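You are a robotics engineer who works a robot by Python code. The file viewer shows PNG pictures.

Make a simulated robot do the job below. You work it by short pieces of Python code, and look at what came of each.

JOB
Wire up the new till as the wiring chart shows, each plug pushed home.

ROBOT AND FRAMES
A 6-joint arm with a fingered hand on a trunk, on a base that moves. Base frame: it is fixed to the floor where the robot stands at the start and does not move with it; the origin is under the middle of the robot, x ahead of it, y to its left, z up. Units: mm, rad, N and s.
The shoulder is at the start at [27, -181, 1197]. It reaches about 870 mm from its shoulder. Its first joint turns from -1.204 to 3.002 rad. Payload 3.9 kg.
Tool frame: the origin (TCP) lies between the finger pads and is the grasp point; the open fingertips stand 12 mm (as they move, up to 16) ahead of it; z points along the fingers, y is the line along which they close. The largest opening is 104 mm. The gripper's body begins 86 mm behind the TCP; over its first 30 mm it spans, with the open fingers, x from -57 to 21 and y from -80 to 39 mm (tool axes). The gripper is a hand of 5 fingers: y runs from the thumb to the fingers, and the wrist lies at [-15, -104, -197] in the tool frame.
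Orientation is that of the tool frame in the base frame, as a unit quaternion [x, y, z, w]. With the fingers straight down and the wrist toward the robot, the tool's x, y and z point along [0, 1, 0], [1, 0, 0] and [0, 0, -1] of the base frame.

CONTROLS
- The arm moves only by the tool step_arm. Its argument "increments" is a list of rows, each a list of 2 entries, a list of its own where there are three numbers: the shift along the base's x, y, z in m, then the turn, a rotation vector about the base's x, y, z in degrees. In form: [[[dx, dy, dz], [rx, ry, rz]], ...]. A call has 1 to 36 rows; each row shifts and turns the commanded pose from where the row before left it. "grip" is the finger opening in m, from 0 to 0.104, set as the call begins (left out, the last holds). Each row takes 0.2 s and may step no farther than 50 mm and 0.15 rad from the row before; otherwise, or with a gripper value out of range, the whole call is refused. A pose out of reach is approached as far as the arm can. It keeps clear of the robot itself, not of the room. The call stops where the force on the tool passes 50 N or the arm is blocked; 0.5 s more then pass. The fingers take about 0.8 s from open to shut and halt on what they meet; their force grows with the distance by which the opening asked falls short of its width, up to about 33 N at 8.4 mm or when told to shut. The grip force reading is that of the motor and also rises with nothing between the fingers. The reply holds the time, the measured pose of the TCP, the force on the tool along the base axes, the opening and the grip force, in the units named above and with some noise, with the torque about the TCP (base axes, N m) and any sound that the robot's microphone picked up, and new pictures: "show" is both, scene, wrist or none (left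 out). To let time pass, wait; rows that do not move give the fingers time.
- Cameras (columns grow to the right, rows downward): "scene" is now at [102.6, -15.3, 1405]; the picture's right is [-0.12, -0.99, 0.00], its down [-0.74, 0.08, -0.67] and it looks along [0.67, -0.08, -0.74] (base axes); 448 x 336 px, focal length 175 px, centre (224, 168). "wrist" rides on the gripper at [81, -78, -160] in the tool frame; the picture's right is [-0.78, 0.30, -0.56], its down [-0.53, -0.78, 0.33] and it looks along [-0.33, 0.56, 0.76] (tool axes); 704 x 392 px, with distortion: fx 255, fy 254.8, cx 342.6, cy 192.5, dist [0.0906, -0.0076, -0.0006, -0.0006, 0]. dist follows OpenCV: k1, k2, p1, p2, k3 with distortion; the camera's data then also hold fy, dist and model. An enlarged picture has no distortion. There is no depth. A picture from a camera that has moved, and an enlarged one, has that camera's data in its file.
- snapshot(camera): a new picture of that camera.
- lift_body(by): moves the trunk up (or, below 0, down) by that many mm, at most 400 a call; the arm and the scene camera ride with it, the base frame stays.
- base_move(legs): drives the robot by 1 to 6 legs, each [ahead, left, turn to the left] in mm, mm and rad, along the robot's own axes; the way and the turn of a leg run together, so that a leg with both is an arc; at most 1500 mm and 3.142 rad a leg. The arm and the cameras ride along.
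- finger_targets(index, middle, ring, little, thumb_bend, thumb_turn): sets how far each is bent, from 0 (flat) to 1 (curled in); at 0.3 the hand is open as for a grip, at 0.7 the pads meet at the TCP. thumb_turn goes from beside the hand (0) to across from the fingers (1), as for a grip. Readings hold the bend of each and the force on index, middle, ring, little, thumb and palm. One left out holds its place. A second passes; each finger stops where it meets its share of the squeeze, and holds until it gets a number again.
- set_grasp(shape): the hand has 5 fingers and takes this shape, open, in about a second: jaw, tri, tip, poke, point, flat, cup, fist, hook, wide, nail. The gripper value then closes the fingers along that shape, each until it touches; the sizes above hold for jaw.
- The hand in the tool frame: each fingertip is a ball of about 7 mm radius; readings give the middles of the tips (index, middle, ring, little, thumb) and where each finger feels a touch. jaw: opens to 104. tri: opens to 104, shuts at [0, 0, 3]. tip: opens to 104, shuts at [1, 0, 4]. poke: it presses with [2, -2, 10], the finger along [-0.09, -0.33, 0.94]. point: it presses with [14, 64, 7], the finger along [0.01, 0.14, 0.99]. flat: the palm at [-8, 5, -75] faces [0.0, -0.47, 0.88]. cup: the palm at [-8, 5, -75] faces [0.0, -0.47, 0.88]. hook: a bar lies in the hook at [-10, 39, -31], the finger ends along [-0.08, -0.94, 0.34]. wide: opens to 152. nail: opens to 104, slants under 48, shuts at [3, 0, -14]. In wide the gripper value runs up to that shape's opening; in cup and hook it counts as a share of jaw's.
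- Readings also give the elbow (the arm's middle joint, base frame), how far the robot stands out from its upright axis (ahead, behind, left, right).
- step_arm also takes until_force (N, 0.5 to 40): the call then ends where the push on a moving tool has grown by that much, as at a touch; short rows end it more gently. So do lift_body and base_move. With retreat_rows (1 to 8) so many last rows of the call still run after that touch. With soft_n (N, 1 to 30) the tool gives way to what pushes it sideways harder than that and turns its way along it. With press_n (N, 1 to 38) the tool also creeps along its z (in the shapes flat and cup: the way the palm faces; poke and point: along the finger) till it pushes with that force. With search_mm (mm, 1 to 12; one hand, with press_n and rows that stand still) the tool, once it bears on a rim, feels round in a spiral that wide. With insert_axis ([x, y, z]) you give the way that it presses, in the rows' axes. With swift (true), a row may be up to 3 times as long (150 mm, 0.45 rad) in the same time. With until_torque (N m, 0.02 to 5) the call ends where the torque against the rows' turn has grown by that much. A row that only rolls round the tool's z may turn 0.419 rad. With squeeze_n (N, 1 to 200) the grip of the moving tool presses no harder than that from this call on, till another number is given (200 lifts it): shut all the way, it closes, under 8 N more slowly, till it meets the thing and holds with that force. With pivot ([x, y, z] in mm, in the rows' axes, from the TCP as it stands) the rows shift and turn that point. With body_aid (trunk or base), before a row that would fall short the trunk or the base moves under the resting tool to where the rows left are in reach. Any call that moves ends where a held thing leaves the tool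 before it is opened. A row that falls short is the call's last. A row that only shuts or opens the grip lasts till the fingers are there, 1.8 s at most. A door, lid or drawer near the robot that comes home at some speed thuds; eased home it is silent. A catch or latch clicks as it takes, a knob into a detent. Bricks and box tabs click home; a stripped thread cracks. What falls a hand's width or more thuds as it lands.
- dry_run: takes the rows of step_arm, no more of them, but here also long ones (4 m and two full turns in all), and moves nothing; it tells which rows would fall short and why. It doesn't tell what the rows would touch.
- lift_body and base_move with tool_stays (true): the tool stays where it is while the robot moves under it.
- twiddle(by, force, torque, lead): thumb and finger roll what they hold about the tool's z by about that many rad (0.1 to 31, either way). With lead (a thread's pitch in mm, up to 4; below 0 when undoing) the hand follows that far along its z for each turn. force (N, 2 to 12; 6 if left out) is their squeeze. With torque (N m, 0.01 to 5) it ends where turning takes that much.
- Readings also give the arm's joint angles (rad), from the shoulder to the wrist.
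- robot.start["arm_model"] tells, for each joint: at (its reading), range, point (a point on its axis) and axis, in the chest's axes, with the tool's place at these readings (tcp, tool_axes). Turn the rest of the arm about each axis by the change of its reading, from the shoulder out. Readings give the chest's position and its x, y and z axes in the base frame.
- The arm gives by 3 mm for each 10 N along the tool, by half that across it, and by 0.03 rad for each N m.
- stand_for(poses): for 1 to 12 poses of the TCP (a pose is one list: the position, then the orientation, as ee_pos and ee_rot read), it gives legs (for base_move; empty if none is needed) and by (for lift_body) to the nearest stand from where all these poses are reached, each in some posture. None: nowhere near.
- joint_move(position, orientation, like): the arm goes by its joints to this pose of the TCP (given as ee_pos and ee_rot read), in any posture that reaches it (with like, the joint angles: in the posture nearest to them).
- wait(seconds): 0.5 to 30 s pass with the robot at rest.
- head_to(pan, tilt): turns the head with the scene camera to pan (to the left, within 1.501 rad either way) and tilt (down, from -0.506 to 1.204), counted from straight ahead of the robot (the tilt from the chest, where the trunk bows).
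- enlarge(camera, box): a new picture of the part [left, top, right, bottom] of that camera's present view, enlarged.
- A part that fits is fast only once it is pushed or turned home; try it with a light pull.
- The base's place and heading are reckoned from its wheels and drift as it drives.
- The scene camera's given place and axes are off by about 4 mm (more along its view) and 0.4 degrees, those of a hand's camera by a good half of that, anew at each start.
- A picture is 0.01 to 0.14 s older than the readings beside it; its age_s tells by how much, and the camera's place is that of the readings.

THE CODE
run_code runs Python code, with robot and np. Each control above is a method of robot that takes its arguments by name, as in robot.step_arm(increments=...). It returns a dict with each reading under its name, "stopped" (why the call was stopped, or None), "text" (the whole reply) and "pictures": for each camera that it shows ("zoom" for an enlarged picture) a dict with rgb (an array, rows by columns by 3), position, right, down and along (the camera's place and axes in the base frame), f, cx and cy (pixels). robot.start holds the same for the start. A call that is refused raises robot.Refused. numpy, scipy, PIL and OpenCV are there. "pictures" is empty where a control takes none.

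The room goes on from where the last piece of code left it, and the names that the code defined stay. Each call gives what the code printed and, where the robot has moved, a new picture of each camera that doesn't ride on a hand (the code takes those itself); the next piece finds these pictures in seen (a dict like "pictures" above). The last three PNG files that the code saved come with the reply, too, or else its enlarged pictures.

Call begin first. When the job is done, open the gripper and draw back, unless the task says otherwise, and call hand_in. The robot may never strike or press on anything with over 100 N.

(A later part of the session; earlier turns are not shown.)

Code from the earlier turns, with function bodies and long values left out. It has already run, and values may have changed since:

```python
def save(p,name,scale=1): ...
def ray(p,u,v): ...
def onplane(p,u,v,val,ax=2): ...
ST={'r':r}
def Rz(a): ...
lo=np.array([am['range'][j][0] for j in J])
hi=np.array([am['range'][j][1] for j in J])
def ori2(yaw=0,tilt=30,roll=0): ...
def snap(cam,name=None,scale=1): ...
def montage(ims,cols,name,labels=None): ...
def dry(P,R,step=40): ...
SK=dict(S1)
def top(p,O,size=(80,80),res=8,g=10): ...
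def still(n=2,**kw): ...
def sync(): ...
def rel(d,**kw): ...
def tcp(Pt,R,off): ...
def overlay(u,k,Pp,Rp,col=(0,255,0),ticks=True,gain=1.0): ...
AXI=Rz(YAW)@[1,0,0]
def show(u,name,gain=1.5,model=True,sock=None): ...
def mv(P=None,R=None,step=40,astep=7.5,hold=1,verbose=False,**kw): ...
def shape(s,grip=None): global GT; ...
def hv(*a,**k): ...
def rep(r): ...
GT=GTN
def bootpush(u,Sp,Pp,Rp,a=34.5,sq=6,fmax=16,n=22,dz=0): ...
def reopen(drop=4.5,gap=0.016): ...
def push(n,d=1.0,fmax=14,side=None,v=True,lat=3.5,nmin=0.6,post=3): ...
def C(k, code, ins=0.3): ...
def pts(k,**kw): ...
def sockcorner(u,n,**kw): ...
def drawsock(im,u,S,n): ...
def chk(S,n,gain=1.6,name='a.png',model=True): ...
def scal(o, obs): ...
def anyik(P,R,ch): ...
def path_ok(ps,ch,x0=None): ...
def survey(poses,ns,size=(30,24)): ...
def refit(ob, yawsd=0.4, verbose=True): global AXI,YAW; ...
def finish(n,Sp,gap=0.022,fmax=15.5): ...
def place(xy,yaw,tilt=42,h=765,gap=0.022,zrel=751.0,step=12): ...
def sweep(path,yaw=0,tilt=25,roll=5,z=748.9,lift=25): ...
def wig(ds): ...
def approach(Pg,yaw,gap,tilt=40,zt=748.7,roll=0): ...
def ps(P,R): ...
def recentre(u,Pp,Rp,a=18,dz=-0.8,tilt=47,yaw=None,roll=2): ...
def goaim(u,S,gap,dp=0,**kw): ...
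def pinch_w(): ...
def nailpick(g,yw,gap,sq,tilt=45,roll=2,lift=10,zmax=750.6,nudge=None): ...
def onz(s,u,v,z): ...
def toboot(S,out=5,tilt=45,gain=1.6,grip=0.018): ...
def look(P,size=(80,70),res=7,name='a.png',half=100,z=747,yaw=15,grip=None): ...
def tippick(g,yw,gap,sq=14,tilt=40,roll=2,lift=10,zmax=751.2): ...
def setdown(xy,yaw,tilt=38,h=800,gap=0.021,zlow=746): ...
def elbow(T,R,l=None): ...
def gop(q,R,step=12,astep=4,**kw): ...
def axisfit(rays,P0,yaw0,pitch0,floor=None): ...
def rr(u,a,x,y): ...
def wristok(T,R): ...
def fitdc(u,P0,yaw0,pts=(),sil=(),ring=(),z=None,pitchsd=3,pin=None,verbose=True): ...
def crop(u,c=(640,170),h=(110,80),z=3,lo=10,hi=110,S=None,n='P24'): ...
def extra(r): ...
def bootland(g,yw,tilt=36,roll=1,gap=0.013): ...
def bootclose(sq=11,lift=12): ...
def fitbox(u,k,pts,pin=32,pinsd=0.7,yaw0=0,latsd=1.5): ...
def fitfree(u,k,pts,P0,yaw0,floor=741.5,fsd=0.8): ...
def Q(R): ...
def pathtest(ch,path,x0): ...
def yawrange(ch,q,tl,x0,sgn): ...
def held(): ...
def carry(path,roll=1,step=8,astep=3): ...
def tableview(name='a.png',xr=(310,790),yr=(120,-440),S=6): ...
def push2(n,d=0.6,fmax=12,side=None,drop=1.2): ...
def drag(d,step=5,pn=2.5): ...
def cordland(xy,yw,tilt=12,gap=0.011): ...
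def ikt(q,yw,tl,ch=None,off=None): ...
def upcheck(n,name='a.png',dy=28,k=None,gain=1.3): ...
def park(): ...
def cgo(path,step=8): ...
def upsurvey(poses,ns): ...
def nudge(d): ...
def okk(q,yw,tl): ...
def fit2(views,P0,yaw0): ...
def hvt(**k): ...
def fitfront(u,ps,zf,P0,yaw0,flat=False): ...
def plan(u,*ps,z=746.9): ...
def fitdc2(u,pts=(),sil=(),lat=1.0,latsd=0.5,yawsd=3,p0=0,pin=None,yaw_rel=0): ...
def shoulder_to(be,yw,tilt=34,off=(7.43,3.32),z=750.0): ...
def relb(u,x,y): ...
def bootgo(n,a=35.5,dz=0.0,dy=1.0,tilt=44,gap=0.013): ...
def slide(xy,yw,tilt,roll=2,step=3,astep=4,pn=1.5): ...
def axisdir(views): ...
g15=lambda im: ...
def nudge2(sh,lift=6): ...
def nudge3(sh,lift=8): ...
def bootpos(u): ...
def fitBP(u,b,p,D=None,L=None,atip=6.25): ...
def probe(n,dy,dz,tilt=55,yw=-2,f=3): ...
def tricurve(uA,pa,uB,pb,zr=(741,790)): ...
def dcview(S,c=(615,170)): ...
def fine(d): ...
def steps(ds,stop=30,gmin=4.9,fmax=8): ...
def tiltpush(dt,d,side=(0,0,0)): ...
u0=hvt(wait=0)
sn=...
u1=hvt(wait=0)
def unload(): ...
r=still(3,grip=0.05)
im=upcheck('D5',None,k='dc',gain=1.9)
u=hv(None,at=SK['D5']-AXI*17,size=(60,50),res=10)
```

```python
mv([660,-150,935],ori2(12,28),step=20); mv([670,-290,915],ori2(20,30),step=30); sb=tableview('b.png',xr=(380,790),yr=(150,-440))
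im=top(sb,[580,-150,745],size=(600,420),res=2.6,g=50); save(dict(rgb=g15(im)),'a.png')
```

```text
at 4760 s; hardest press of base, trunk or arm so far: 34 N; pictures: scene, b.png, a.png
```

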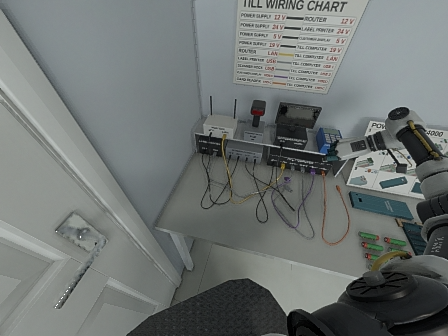

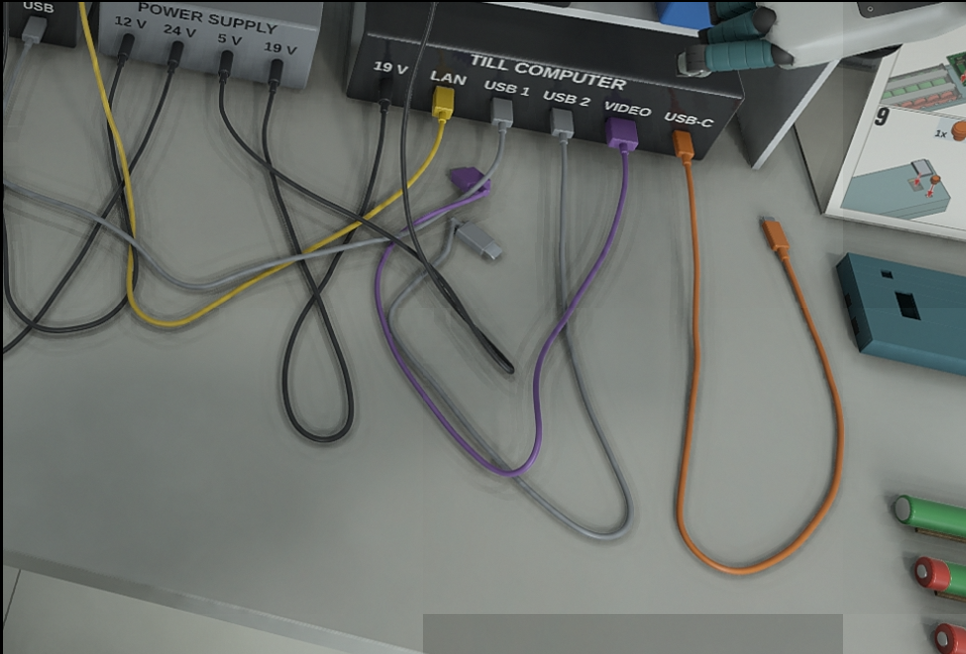

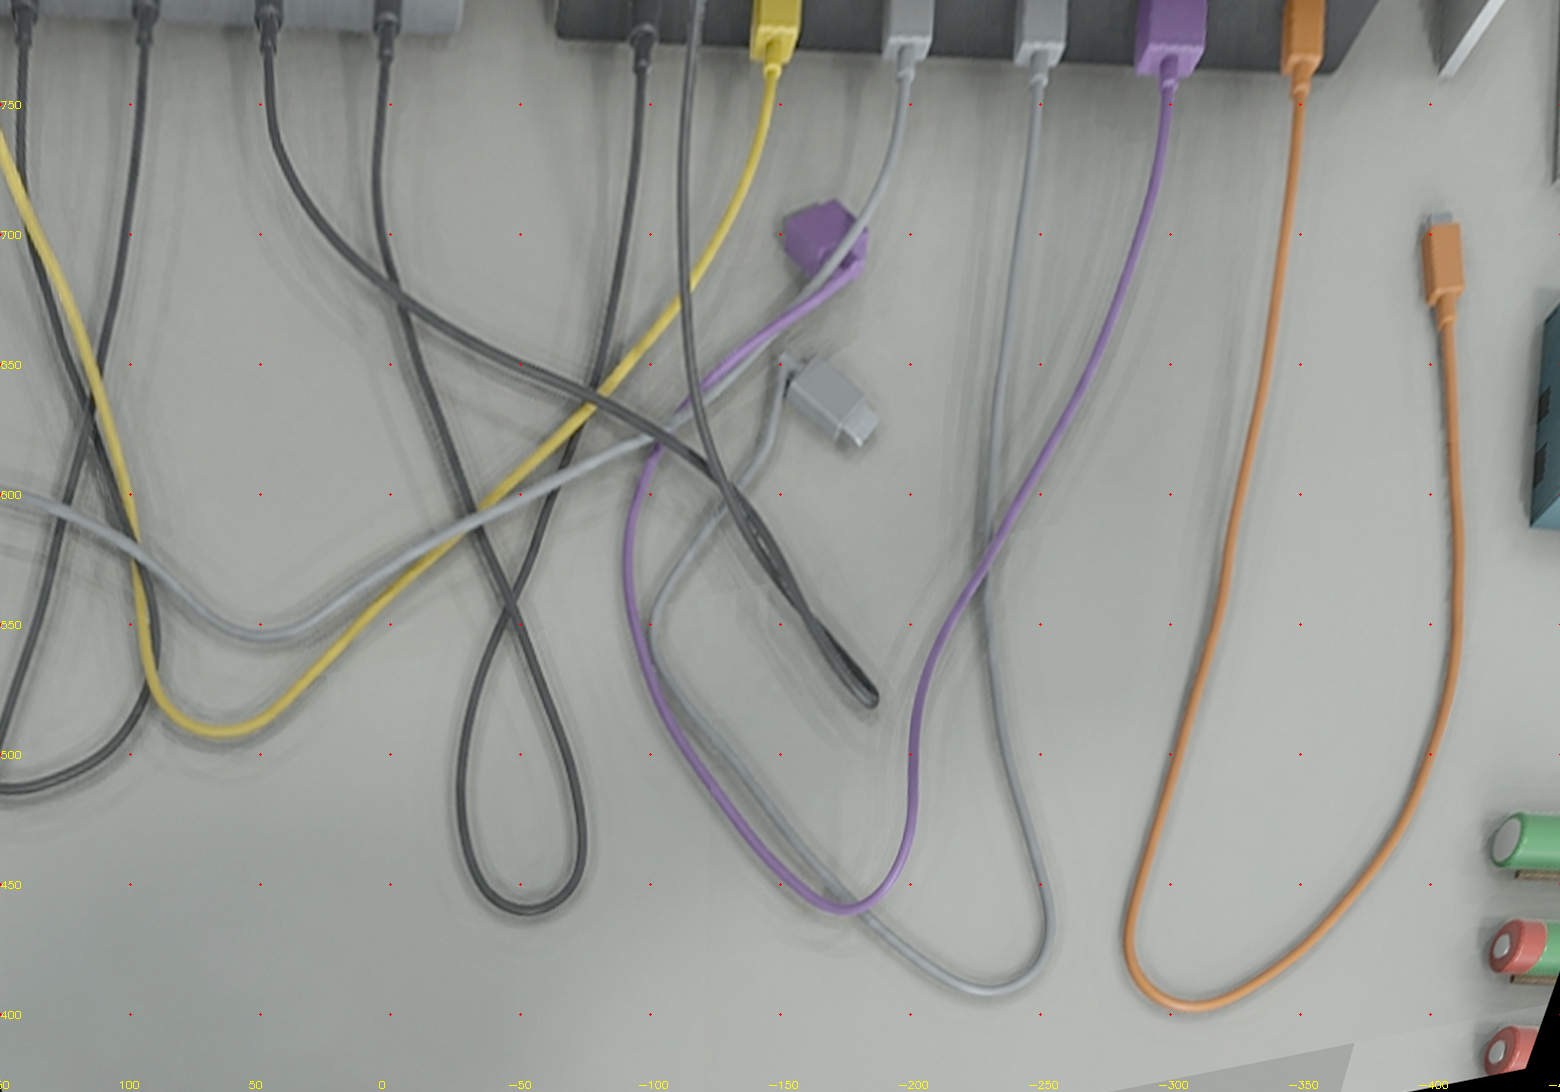

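```python
shape('tip',0.02)
R=ori2(-10,25,1); T=tcp([665,-185,850],R,GT); print(dry(T,R),elbow(T,R)); mv(T,R,step=20)
uA=hv(size=(150,130),res=6.5,at=np.array([640,-160,750.]),half=140); show(uA,'a.png',model=False,gain=1.7)
R=ori2(-60,22,1); T=tcp([650,-190,840],R,GT); print(dry(T,R),elbow(T,R)); mv(T,R,step=20,astep=6)
uB=hv(size=(150,130),res=6.5,at=np.array([640,-160,750.]),half=140); show(uB,'b.png',model=False,gain=1.7)
```

```text
every row is in reach (1.61, 1106)
every row is in reach (1.81, 1012)
at 4769 s; hardest press of base, trunk or arm so far: 34 N; pictures: scene, a.png, b.png
```

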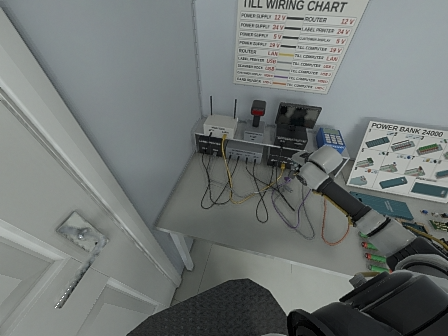

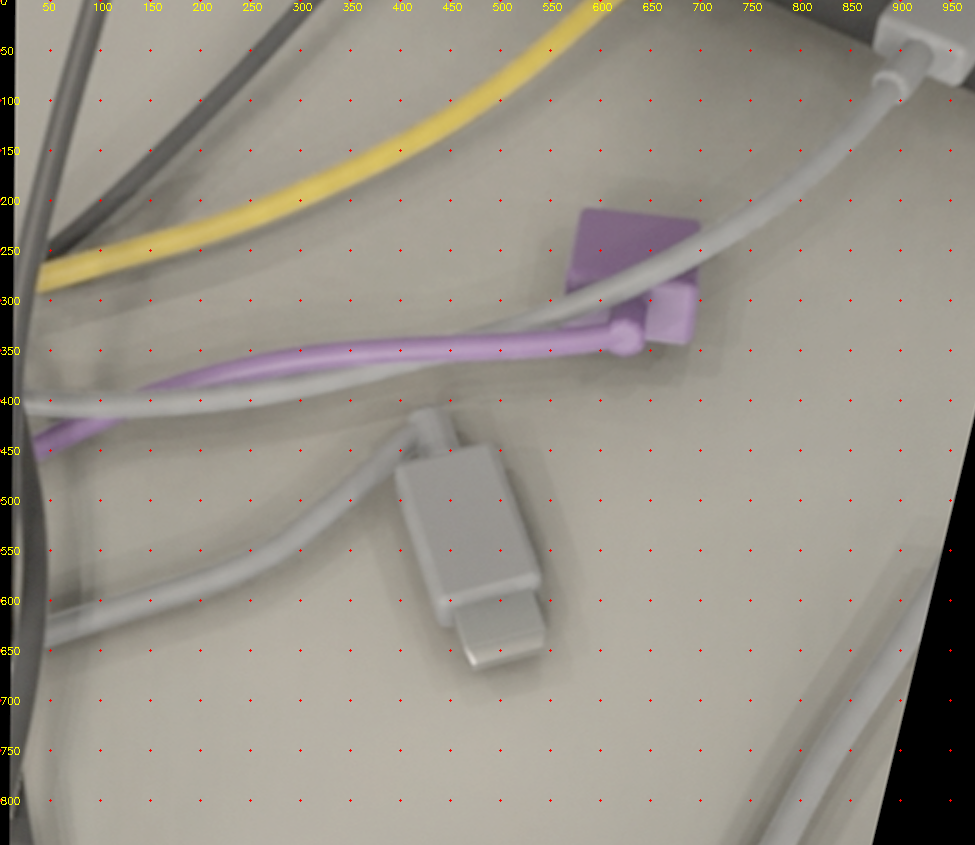

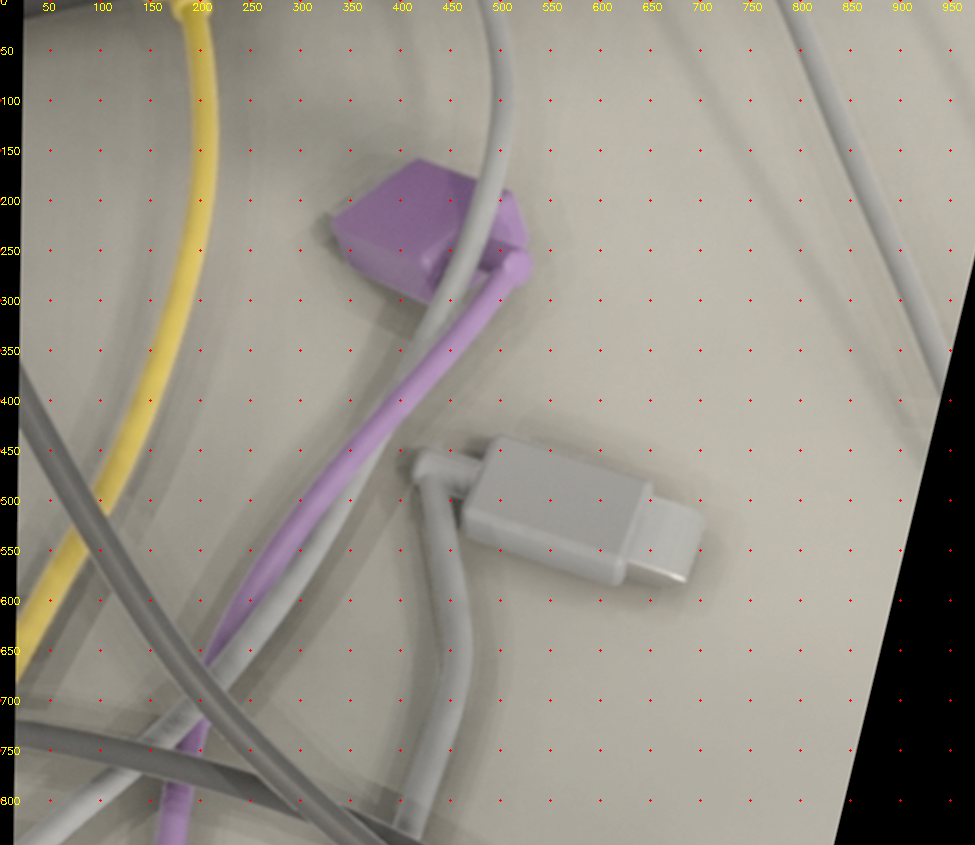

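```python
def tri2(uA,a,uB,b):
    o1,d1=ray(uA,*a); o2,d2=ray(uB,*b); t=np.linalg.lstsq(np.c_[d1,-d2],o2-o1,rcond=None)[0]; p1=o1+d1*t[0]; p2=o2+d2*t[1]; return ((p1+p2)/2).round(1),round(float(np.linalg.norm(p1-p2)),1)
for nm,a,b in (('boot end',(624,338),(516,268)),('front top L',(584,210),(331,219)),('front top R',(702,222),(417,158)),('rear top L',(567,278),(424,262)),('rear top R',(696,285),(511,194)),('G boot',(428,422),(427,465)),('G front top a',(440,604),(622,567)),('G front top b',(539,573),(650,484))): print(nm,*tri2(uA,a,uB,b))
print('A'); A_=tricurve(uA,[(850,135),(780,198),(700,247),(620,290),(520,327),(300,385),(150,405)],uB,[(490,0),(503,80),(497,160),(478,225),(450,285),(425,335),(385,440),(330,520),(270,610),(215,680),(150,740),(50,820)])
print('C'); C_=tricurve(uA,[(560,342),(450,347),(300,360),(200,378),(60,440)],uB,[(510,275),(455,345),(400,408),(340,475),(285,540),(240,605),(205,670),(185,750),(170,830)])
print('G'); G_=tricurve(uA,[(370,465),(280,550),(150,605)],uB,[(432,480),(447,570),(458,650),(445,730),(410,830)])
```

```text
boot end [ 660.  -172.3  758.4] 0.7
front top L [ 687.2 -149.6  748.8] 1.0
front top R [ 695.7 -167.7  748.4] 0.6
rear top L [ 665.4 -159.   759. ] 1.1
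rear top R [ 674.4 -176.8  758.9] 0.1
G boot [ 638.9 -149.8  744. ] 0.7
G front top a [ 610.9 -170.5  747.1] 0.1
G front top b [ 622.7 -180.   747.3] 0.3
A
(850, 135) [ 707.8 -185.5  768. ] 0.4
(780, 198) [ 691.5 -181.7  766. ] 1.1
(700, 247) [ 677.4 -175.3  764. ] 1.2
(620, 290) [ 667.4 -167.2  758.5] 0.5
(520, 327) [ 656.5 -155.7  753. ] 1.5
(300, 385) [ 631.3 -130.6  748. ] 0.5
(150, 405) [ 616.7 -111.6  745.5] 0.6
C
(560, 342) [ 654.9 -163.8  756.5] 0.7
(450, 347) [ 645.  -150.1  756.5] 0.6
(300, 360) [ 633.3 -129.5  751.5] 1.0
(200, 378) [ 624.4 -115.8  747. ] 0.9
(60, 440) [ 605.6 -101.5  741.5] 0.1
G
(370, 465) [ 626.1 -147.4  745.5] 0.7
(280, 550) [ 607.6 -143.5  742.5] 0.9
(150, 605) [ 590.2 -132.2  741. ] 1.4
at 4769 s; hardest press of base, trunk or arm so far: 34 N; pictures: none, as the robot has not moved
```

```python
print('H1 strand'); H1_=tricurve(sb,[(433,5),(420,50),(408,100),(403,150),(405,200),(415,240),(435,278),(470,325),(505,365)],uB,[(-150,130),(20,390),(100,520),(210,670),(290,770),(370,845),(520,960)],zr=(741,900))
print('S5 leg'); S5_=tricurve(sb,[(340,208),(380,228),(410,248),(430,268)],uB,[(20,730),(160,758),(300,800),(420,840),(560,900)],zr=(741,790))
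for yw,tl in ((-128,0),(-128,8),(-90,10),(-80,10)): print(yw,tl,ikt([623,-167,749],yw,tl),ikt([610,-190,749],yw,tl))
```

```text
H1 strand
(433, 5) [ 926.8 -146.   741. ] 618.6
(420, 50) [ 857.  -131.7  741. ] 455.5
(408, 100) [ 711.9 -101.5  811.5] 245.1
(403, 150) [641.9 -93.2 826. ] 2.9
(405, 200) [ 620.8 -101.7  794.5] 0.5
(415, 240) [ 594.2 -111.6  782. ] 0.6
(435, 278) [ 566.  -126.4  777. ] 1.4
(470, 325) [ 555.8 -160.6  741. ] 191.1
(505, 365) [ 526.4 -183.6  741. ] 481.5
S5 leg
(340, 208) [648.5 -62.6 741. ] 208.8
(380, 228) [601.1 -86.1 781. ] 11.7
(410, 248) [ 585.8 -107.7  782. ] 0.9
(430, 268) [ 575.9 -123.7  775. ] 0.8
-128 0 e0 m0.58 j3=1.54 el[238, -214, 911] e0 m0.59 j3=1.60 el[227, -246, 919]
-128 8 e0 m0.50 j3=1.43 el[253, -182, 909] e0 m0.50 j3=1.51 el[241, -212, 912]
-90 10 e0 m0.84 j3=1.63 el[226, -259, 926] e0 m0.83 j3=1.69 el[216, -293, 943]
-80 10 e0 m0.85 j3=1.66 el[224, -282, 938] e0 m0.81 j3=1.71 el[215, -316, 960]
at 4769 s; hardest press of base, trunk or arm so far: 34 N; pictures: none, as the robot has not moved
```

```python
R=ori2(-95,8,1); r=mv(tcp([635,-200,850],R,GT),R,step=15,astep=6,grip=0.023)
R=ori2(-126,5,1); T=tcp([622,-185,830],R,GT); print(dry(T,R)); r=mv(T,R,step=12,astep=6); r=mv(tcp([622,-170,785],R,GT),R,step=6,until_force=2); rep(r)
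uA=hv(size=(80,70),res=10,at=np.array([624,-166,746.]),half=90); show(uA,'a.png',model=False,gain=1.5)
```

```text
every row is in reach
pos [622.2, -170.1, 788.5] F [0.9, 0.3, 0.1] gap 22.4 ff [0.0, 0.1, 0.1, 0.0, 0.0] mid [ 621.23 -169.87  784.8 ]
at 4776 s; hardest press of base, trunk or arm so far: 34 N; pictures: scene, a.png
```

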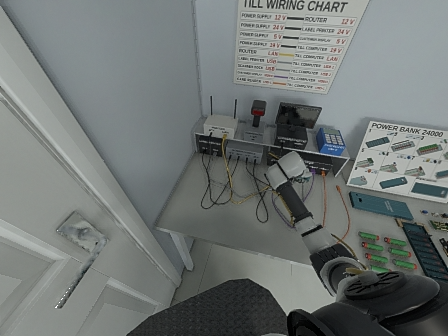

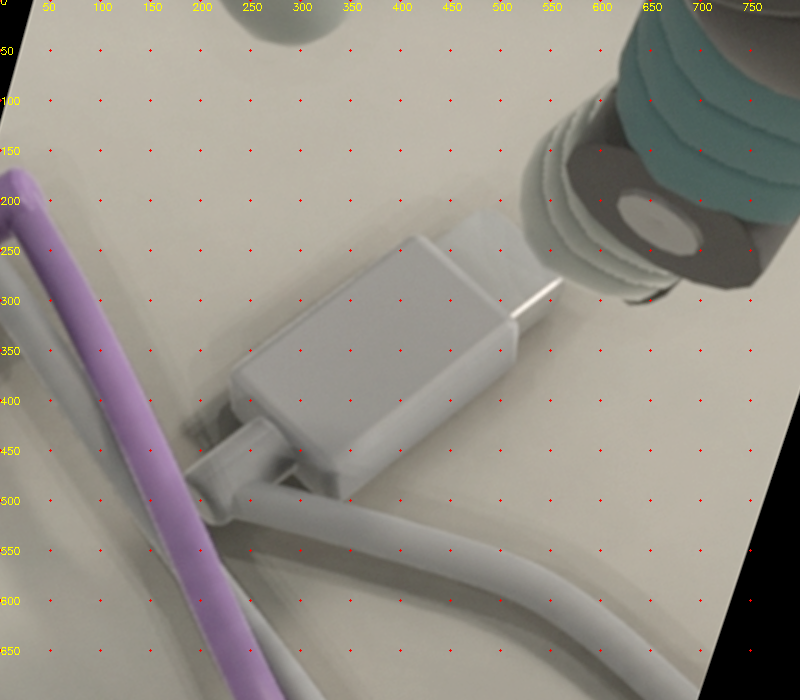

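```python
X=np.array([onplane(uA,x,y,750.3) for x,y in ((418,235),(517,322),(232,376),(333,458))]); print(X.round(1))
Fr=(X[0]+X[1])/2; Re=(X[2]+X[3])/2; ax=(Fr-Re)/np.linalg.norm(Fr-Re); yw=np.degrees(np.arctan2(ax[1],ax[0])); print(Fr,yw,np.linalg.norm(Fr-Re),np.linalg.norm(X[0]-X[1]))
g=Fr-ax*11+Rz(yw)@[0,1.0,0]; R=ori2(yw,5,1); T=tcp([g[0],g[1],749.5],R,GT); print(dry(T,R))
r=mv(T+[0,0,18],R,step=4,astep=3,until_force=2); r=mv(T+[0,0,18],R)
r=mv(T+[0,0,-4],R,step=2.5,until_force=2); rep(r); u0=hv(size=(70,54),res=9); ims=[u0]
if pinch_w()[2]<752.5:
    r=still(3,press_n=2.5,insert_axis=[0,0,-1]); rep(r)
    r=still(7,grip=0.0,squeeze_n=8,press_n=2,insert_axis=[0,0,-1]); rep(r); ims.append(hv(size=(70,54),res=9)); sync()
montage([show(x,None,model=False,gain=1.5) for x in ims],2,'a.png')
```

```text
[[ 623.4 -177.1  750.3]
 [ 612.6 -167.9  750.3]
 [ 639.5 -158.4  750.3]
 [ 628.5 -150.5  750.3]]
[ 618.   -172.48  750.3 ] -131.6083690318714 24.077684373509943 14.23984308586897
every row is in reach
pos [626.3, -165.1, 752.8] F [-0.5, 0.0, -0.3] gap 22.6 ff [0.1, 0.0, 0.0, 0.0, 0.2] mid [ 625.36 -164.74  749.1 ]  ["stopped in row 9: the force on the tool changed by as much as was asked; the commanded pose now lies on the row's line, as far along as the tool got"]
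pos [626.7, -165.0, 752.1] F [-0.37, 0.25, 2.77] gap 20.6 ff [0.0, 0.1, 0.0, 0.0, 4.9] mid [ 625.76 -164.64  748.4 ] touch: [-, -, -, -, [3.6, -22.8, 11.9]] 
pos [626.6, -164.7, 752.2] F [0.1, 0.5, 2.09] gap 8.4 ff [8.0, 0.0, 0.1, 0.0, 9.1] mid [ 626.1  -164.27  749.08] touch: [[1.0, 8.1, 4.7], -, -, -, [0.0, -9.2, 5.5]]
at 4785 s; hardest press of base, trunk or arm so far: 34 N; pictures: scene, a.png
```

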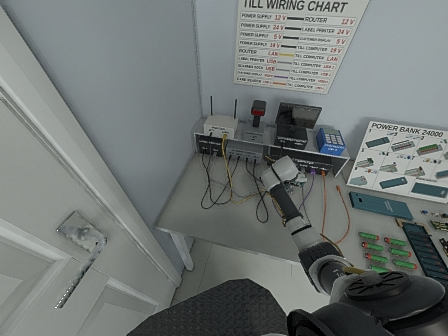

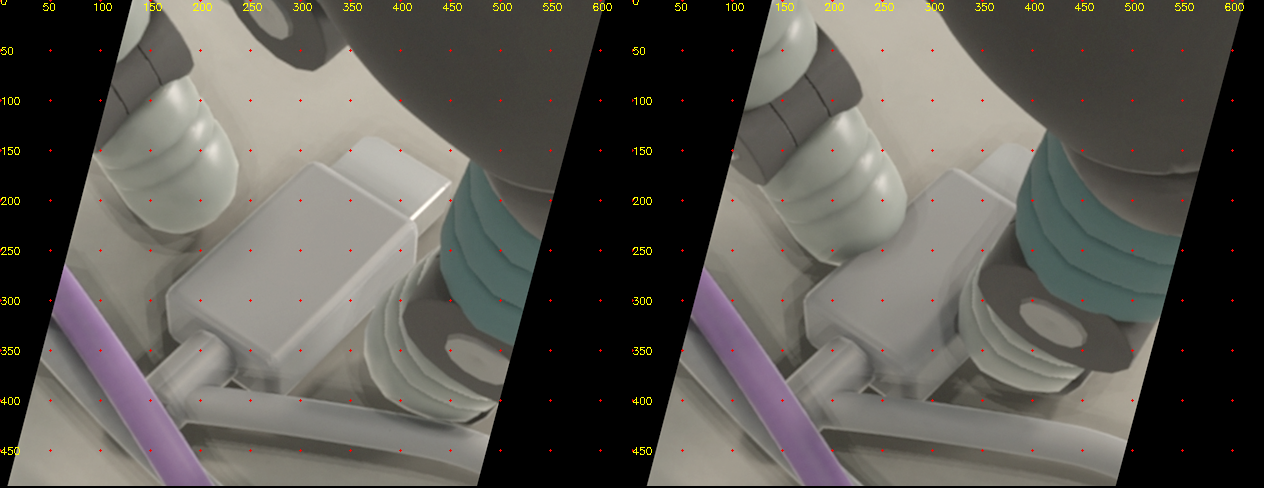

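```python
slide([617,-178],-112,5,1); slide([603,-192],-82,5,1); u0=hv(size=(70,54),res=9)
r=still(6,grip=0.023); sync(); r=rel([0,0,30],step=4); uA=hv(size=(100,90),res=9,at=np.array([603,-188,746.]),half=100)
show(uA,'a.png',model=False,gain=1.5)
```

```text
pos [617.9, -179.0, 753.7] F [1.2, 0.0, 0.8] gap 8.3 ff [8.4, 0.1, 0.0, 0.1, 8.5] mid [ 617.77 -178.7   750.51] touch: [[0.9, 8.5, 4.8], -, -, -, [-0.3, -8.0, 5.0]] 
None
pos [603.9, -190.6, 753.4] F [0.6, 1.1, 1.7] gap 8.4 ff [8.4, 0.0, 0.0, 0.0, 7.8] mid [ 603.81 -190.94  749.81] touch: [[1.5, 9.1, 5.7], -, -, -, [0.1, -8.1, 4.3]] 
None
at 4794 s; hardest press of base, trunk or arm so far: 34 N; pictures: scene, a.png
```

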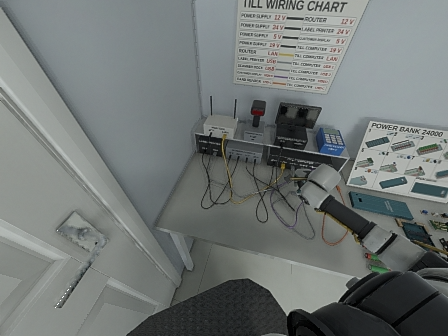

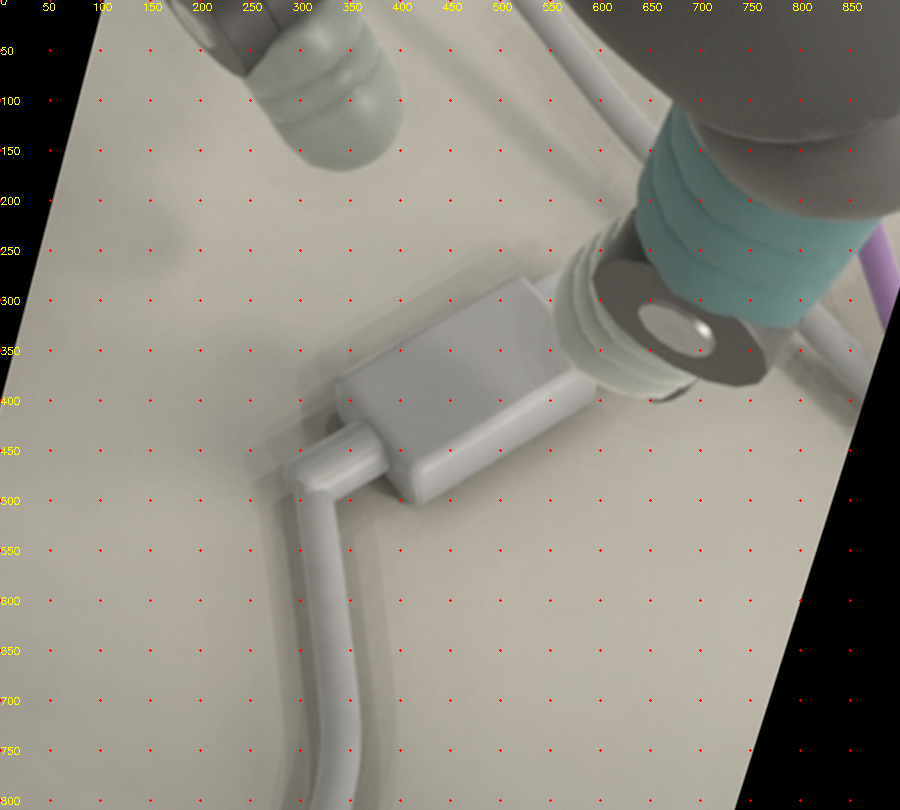

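```python
rel([0,0,35],step=10); shape('nail',0.024)
for q in ([600,-200,800],[585,-250,860],[565,-265,885],[540,-200,870],[530,-100,850],[550,0,820],[575,40,790],[575,40,755]):
    print(q,[(yw,tl,ikt(q,yw,tl)[:16]) for yw,tl in ((-88,8),(-45,0),(0,0),(20,5),(30,10),(30,37))])
```

```text
[600, -200, 800] [(-88, 8, 'e0 m0.70 j3=1.82'), (-45, 0, 'e0 m0.23 j3=1.56'), (0, 0, 'e88 m0.00 j3=1.0'), (20, 5, 'e123 m0.00 j3=0.'), (30, 10, 'e130 m0.00 j3=0.'), (30, 37, 'e65 m0.00 j3=1.2')]
[585, -250, 860] [(-88, 8, 'e161 m0.46 j3=2.'), (-45, 0, 'e48 m0.50 j3=1.5'), (0, 0, 'e0 m0.66 j3=1.28'), (20, 5, 'e0 m0.37 j3=1.18'), (30, 10, 'e0 m0.31 j3=1.16'), (30, 37, 'e0 m0.77 j3=1.05')]
[565, -265, 885] [(-88, 8, 'e109 m0.45 j3=2.'), (-45, 0, 'e164 m0.57 j3=1.'), (0, 0, 'e1 m0.25 j3=1.28'), (20, 5, 'e0 m0.52 j3=1.29'), (30, 10, 'e0 m0.45 j3=1.27'), (30, 37, 'e54 m0.00 j3=1.2')]
[540, -200, 870] [(-88, 8, 'e120 m0.28 j3=2.'), (-45, 0, 'e166 m0.45 j3=2.'), (0, 0, 'e7 m0.30 j3=1.51'), (20, 5, 'e0 m0.70 j3=1.54'), (30, 10, 'e0 m0.71 j3=1.53'), (30, 37, 'e67 m0.51 j3=1.4')]
[530, -100, 850] [(-88, 8, 'e0 m0.37 j3=2.15'), (-45, 0, 'e50 m0.40 j3=2.1'), (0, 0, 'e0 m0.70 j3=1.82'), (20, 5, 'e0 m0.62 j3=1.73'), (30, 10, 'e0 m0.57 j3=1.72'), (30, 37, 'e0 m0.64 j3=1.59')]
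[550, 0, 820] [(-88, 8, 'e0 m0.51 j3=1.87'), (-45, 0, 'e0 m0.55 j3=1.96'), (0, 0, 'e0 m0.51 j3=1.70'), (20, 5, 'e0 m0.35 j3=1.61'), (30, 10, 'e0 m0.32 j3=1.60'), (30, 37, 'e0 m0.64 j3=1.87')]
[575, 40, 790] [(-88, 8, 'e0 m0.43 j3=1.65'), (-45, 0, 'e0 m0.73 j3=1.76'), (0, 0, 'e0 m0.48 j3=1.49'), (20, 5, 'e0 m0.34 j3=1.38'), (30, 10, 'e0 m0.31 j3=1.37'), (30, 37, 'e0 m0.81 j3=1.69')]
[575, 40, 755] [(-88, 8, 'e0 m0.43 j3=1.56'), (-45, 0, 'e0 m0.73 j3=1.68'), (0, 0, 'e0 m0.54 j3=1.40'), (20, 5, 'e0 m0.40 j3=1.28'), (30, 10, 'e0 m0.36 j3=1.26'), (30, 37, 'e0 m0.84 j3=1.59')]
at 4799 s; hardest press of base, trunk or arm so far: 34 N; pictures: scene
```

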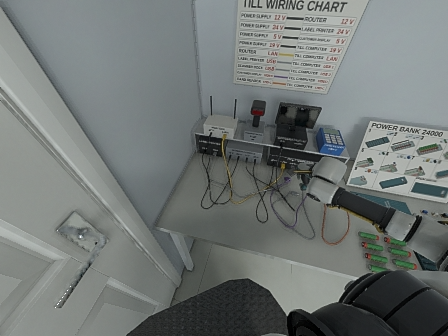

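```python
r=still(2); rep(r); print(r['joint angles'],r['robot x, y, heading'])
tableview('b.png')
p=snap('wrist','c.png',2)
u=hv(size=(110,80),res=7,at=[603,-191,746]); show(u,'a.png',model=False)
```

```text
pos [603.9, -191.7, 820.3] F [0.05, -0.02, -0.15] gap 24.3 ff [0.0, 0.0, 0.0, 0.1, 0.0] mid [ 602.95 -187.57  834.17]  
[-0.339, 1.216, 0.0, 1.908, 0.476, -0.934, 1.007] [-22.2, 25.0, 0.56]
at 4800 s; hardest press of base, trunk or arm so far: 34 N; pictures: scene, b.png, c.png, a.png
```

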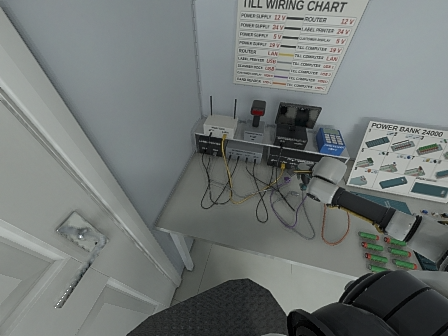

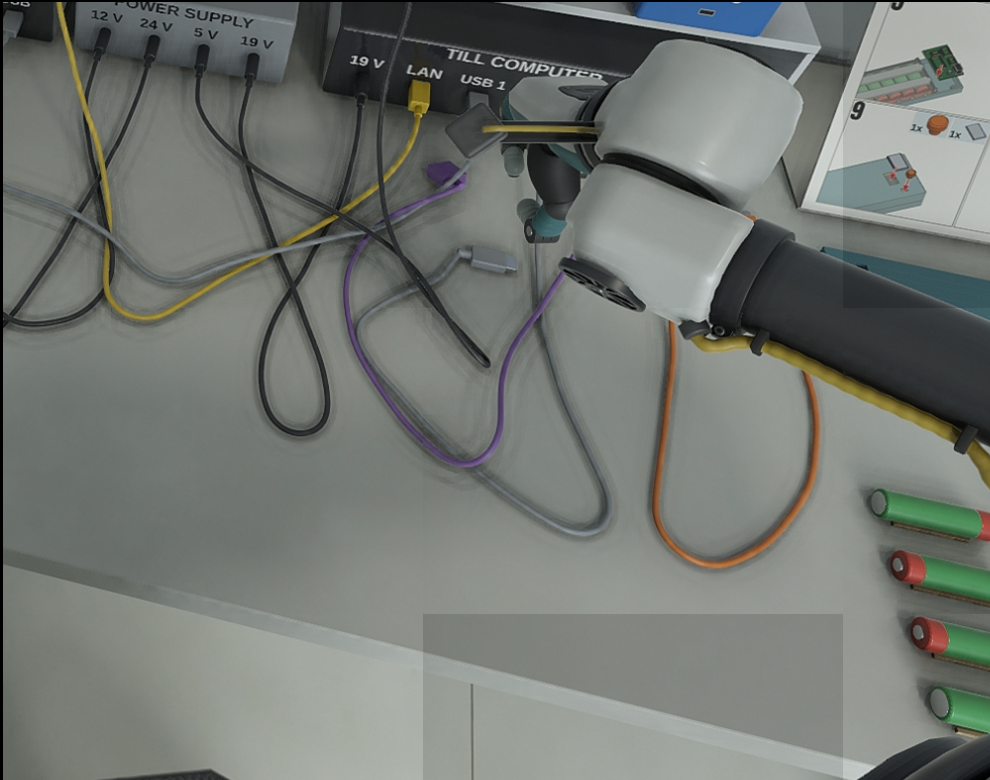

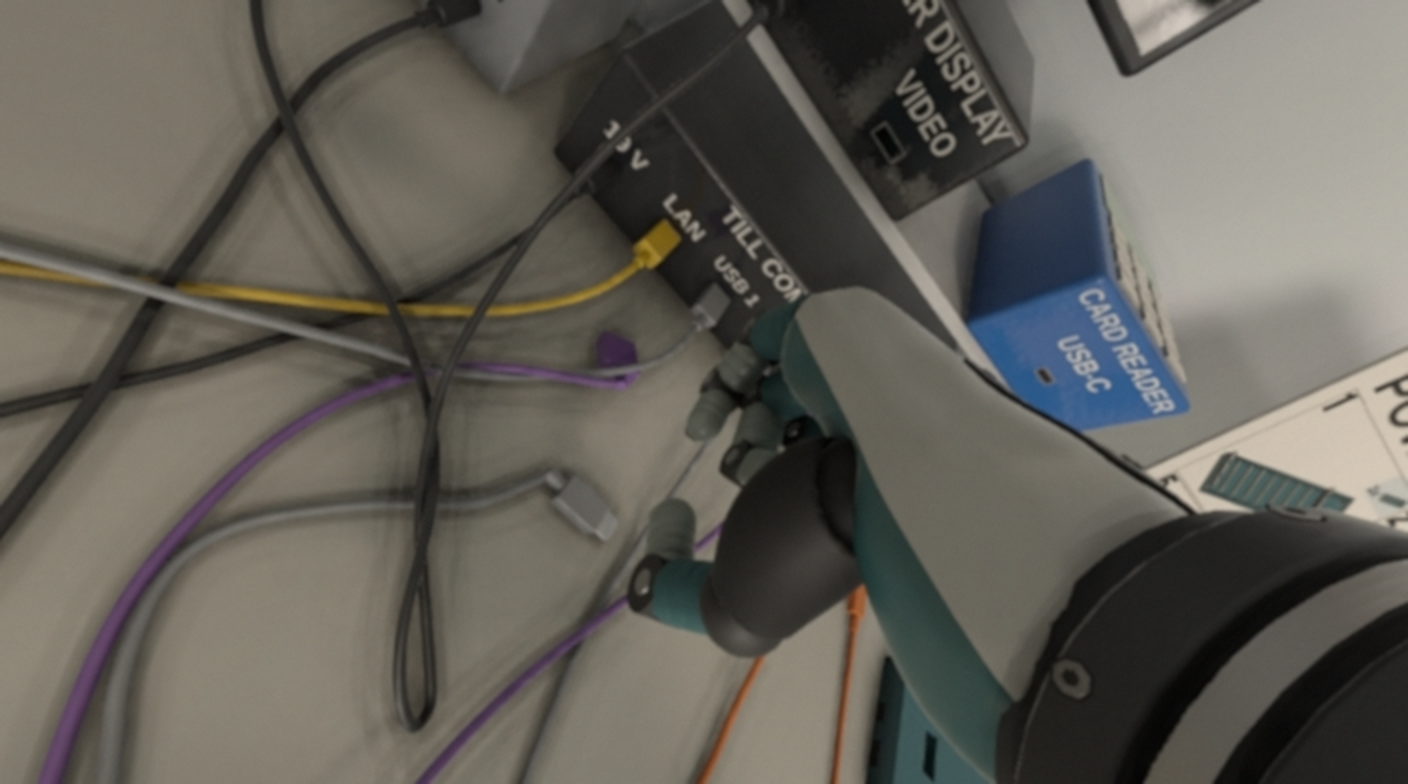

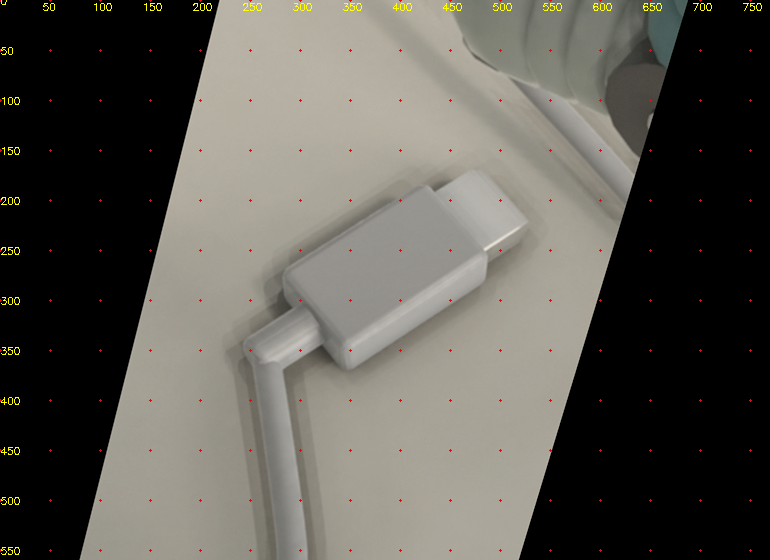

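```python
X=plan(u,(284,270),(430,185),z=750.3); Y=plan(u,(345,340),(487,253),z=750.3)
c=(X.sum(0)+Y.sum(0))/4; print(c)
for yw in (-80,-85,-90):
  for tl in (5,8,15):
    R=ori2(yw,tl,1); print(yw,tl,dry(tcp([c[0],c[1],749.5],R,GT),R)[:80], ikt([c[0],c[1],749.5],yw,tl))
```

```text
[[611.6, -179.8, 750.3], [608.7, -204.6, 750.3]] yaw -96.7 len 25.0
[[597.6, -179.1, 750.3], [595.0, -203.2, 750.3]] yaw -96.2 len 24.2
[ 603.21 -191.67  750.3 ]
-80 5 every row is in reach e0 m0.84 j3=1.67 el[211, -329, 970]
-80 8 every row is in reach e0 m0.84 j3=1.67 el[209, -321, 961]
-80 15 every row is in reach e0 m0.85 j3=1.67 el[206, -300, 942]
-85 5 every row is in reach e0 m0.84 j3=1.67 el[210, -321, 961]
-85 8 every row is in reach e0 m0.84 j3=1.67 el[209, -312, 953]
-85 15 every row is in reach e0 m0.86 j3=1.65 el[206, -289, 935]
-90 5 every row is in reach e0 m0.84 j3=1.67 el[209, -312, 953]
-90 8 every row is in reach e0 m0.85 j3=1.66 el[208, -302, 945]
-90 15 every row is in reach e0 m0.86 j3=1.64 el[208, -277, 928]
at 4800 s; hardest press of base, trunk or arm so far: 34 N; pictures: scene
```

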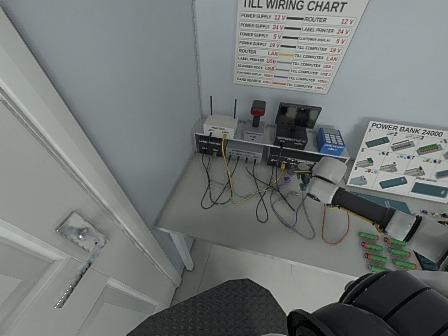

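```python
ok=nailpick([603.2,-191.0],-95,0.024,8,tilt=8,roll=1,lift=12); print(ok)
```

```text
landed [ 0.9  -0.52 -0.68] tips [ 624.67 -194.25  748.28] [ 585.11 -190.77  748.65]
pos [604.5, -196.9, 733.1] F [0.05, 0.82, 2.29] gap 23.8 ff [2.7, 0.0, 0.0, 0.0, 0.0] mid [ 604.17 -192.68  746.89] touch: [[6.0, 14.7, -7.3], -, -, -, -] 
pos [604.4, -197.2, 732.7] F [0.79, -0.26, 2.8] gap 12.5 ff [9.8, 0.0, 0.0, 0.0, 6.7] mid [ 603.88 -192.12  746.43] touch: [[2.8, 8.4, -10.2], -, -, -, [2.3, -9.1, -12.5]] 
pos [605.2, -197.1, 744.5] F [0.1, 0.6, -0.1] gap 11.6 ff [3.9, 0.1, 0.0, 0.0, 4.0] mid [ 603.97 -192.61  758.25] touch: [[2.2, 8.0, -13.0], -, -, -, [2.1, -7.9, -14.2]] 
True
at 4809 s; hardest press of base, trunk or arm so far: 34 N; pictures: scene, a.png
```

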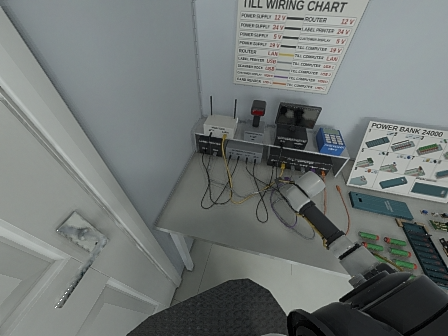

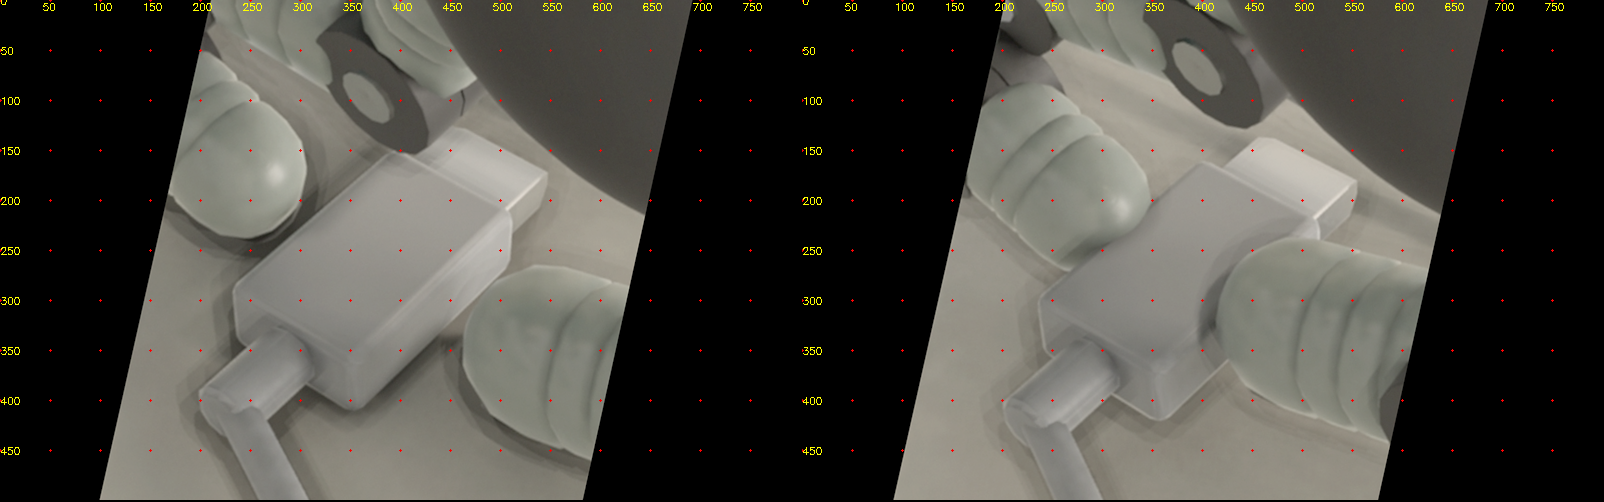

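```python
ok=carry([((600,-200,785),-90,8),((590,-220,815),-70,6),((580,-240,840),-45,5)]); print(ok)
tableview('b.png'); p=snap('wrist','c.png',2)
```

```text
(600, -200, 785) -90 gap 11.9 3.5 3.5 [0.4, 0.0, 1.2] 
STOP (590, -220, 815) would fall short: row 3 (row 3: the arm can't take that pose from this posture; short by 13.0 mm and 0.122 rad; the last pose is in reach with the trunk moved by 50.0 mm; with body_aid the robot looks for a place from which the rows are in reach)
False
at 4811 s; hardest press of base, trunk or arm so far: 34 N; pictures: scene, b.png, c.png
```

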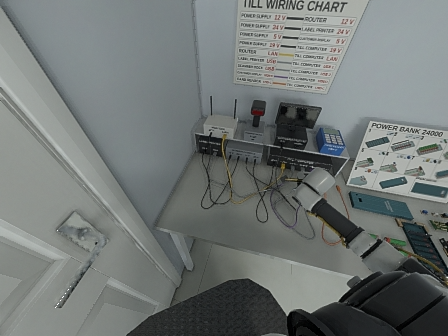

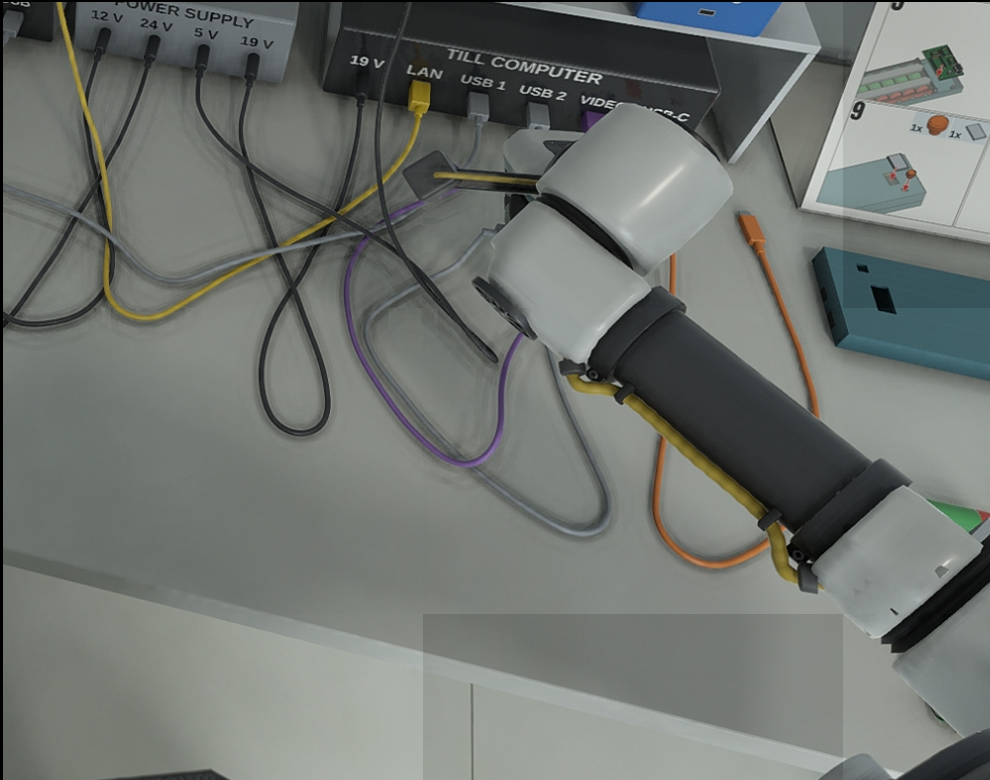

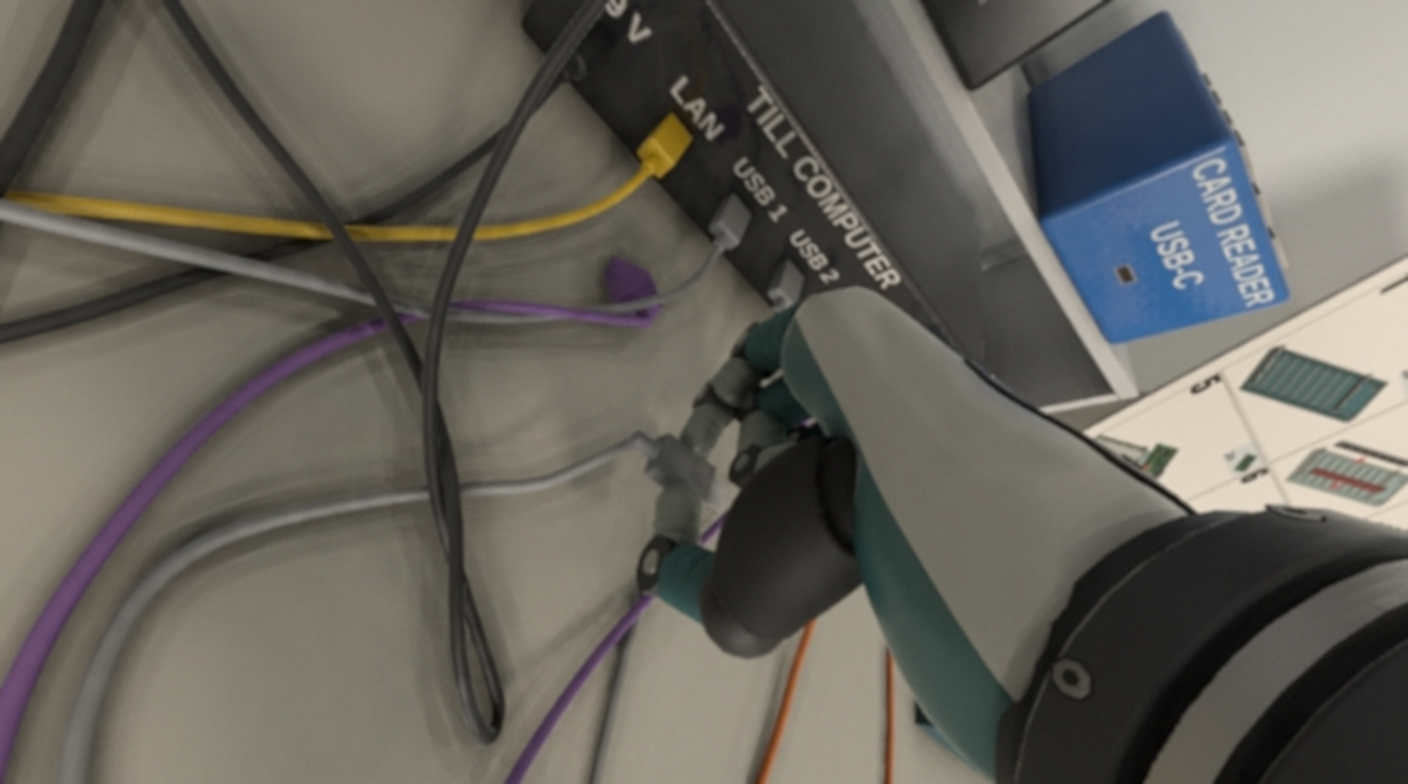

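```python
print(ST['r']['joint angles'],lo,hi,ST['r']['chest position'],ST['r']['elbow'])
for q in [(590,-220,815),(560,-210,800),(530,-215,800),(500,-215,800),(480,-200,800),(470,-150,800),(480,-100,810)]:
    out=[]
    for yw in (-100,-90,-70,-50,-30,0):
        R=ori2(yw,6,1); t=dry(tcp(q,R,GT),R); out.append('%d:%s'%(yw,'ok' if 'short' not in t else 'X'))
    print(q,out)
```

```text
[-0.159, 0.873, 0.0, 1.791, 0.26, -1.11, 0.85] [-1.15 -0.4   0.03 -2.86 -2.01 -3.  ] [2.97 2.57 2.51 2.86 2.01 3.  ] [-31.3, 16.0, 1195.6] [212.8, -339.0, 979.4]
(590, -220, 815) ['-100:ok', '-90:ok', '-70:X', '-50:X', '-30:X', '0:X']
(560, -210, 800) ['-100:ok', '-90:ok', '-70:X', '-50:X', '-30:X', '0:X']
(530, -215, 800) ['-100:X', '-90:X', '-70:X', '-50:X', '-30:X', '0:X']
(500, -215, 800) ['-100:X', '-90:X', '-70:X', '-50:X', '-30:X', '0:X']
(480, -200, 800) ['-100:X', '-90:X', '-70:X', '-50:X', '-30:X', '0:X']
(470, -150, 800) ['-100:ok', '-90:ok', '-70:X', '-50:X', '-30:X', '0:X']
(480, -100, 810) ['-100:ok', '-90:ok', '-70:ok', '-50:X', '-30:X', '0:X']
at 4811 s; hardest press of base, trunk or arm so far: 34 N; pictures: scene
```

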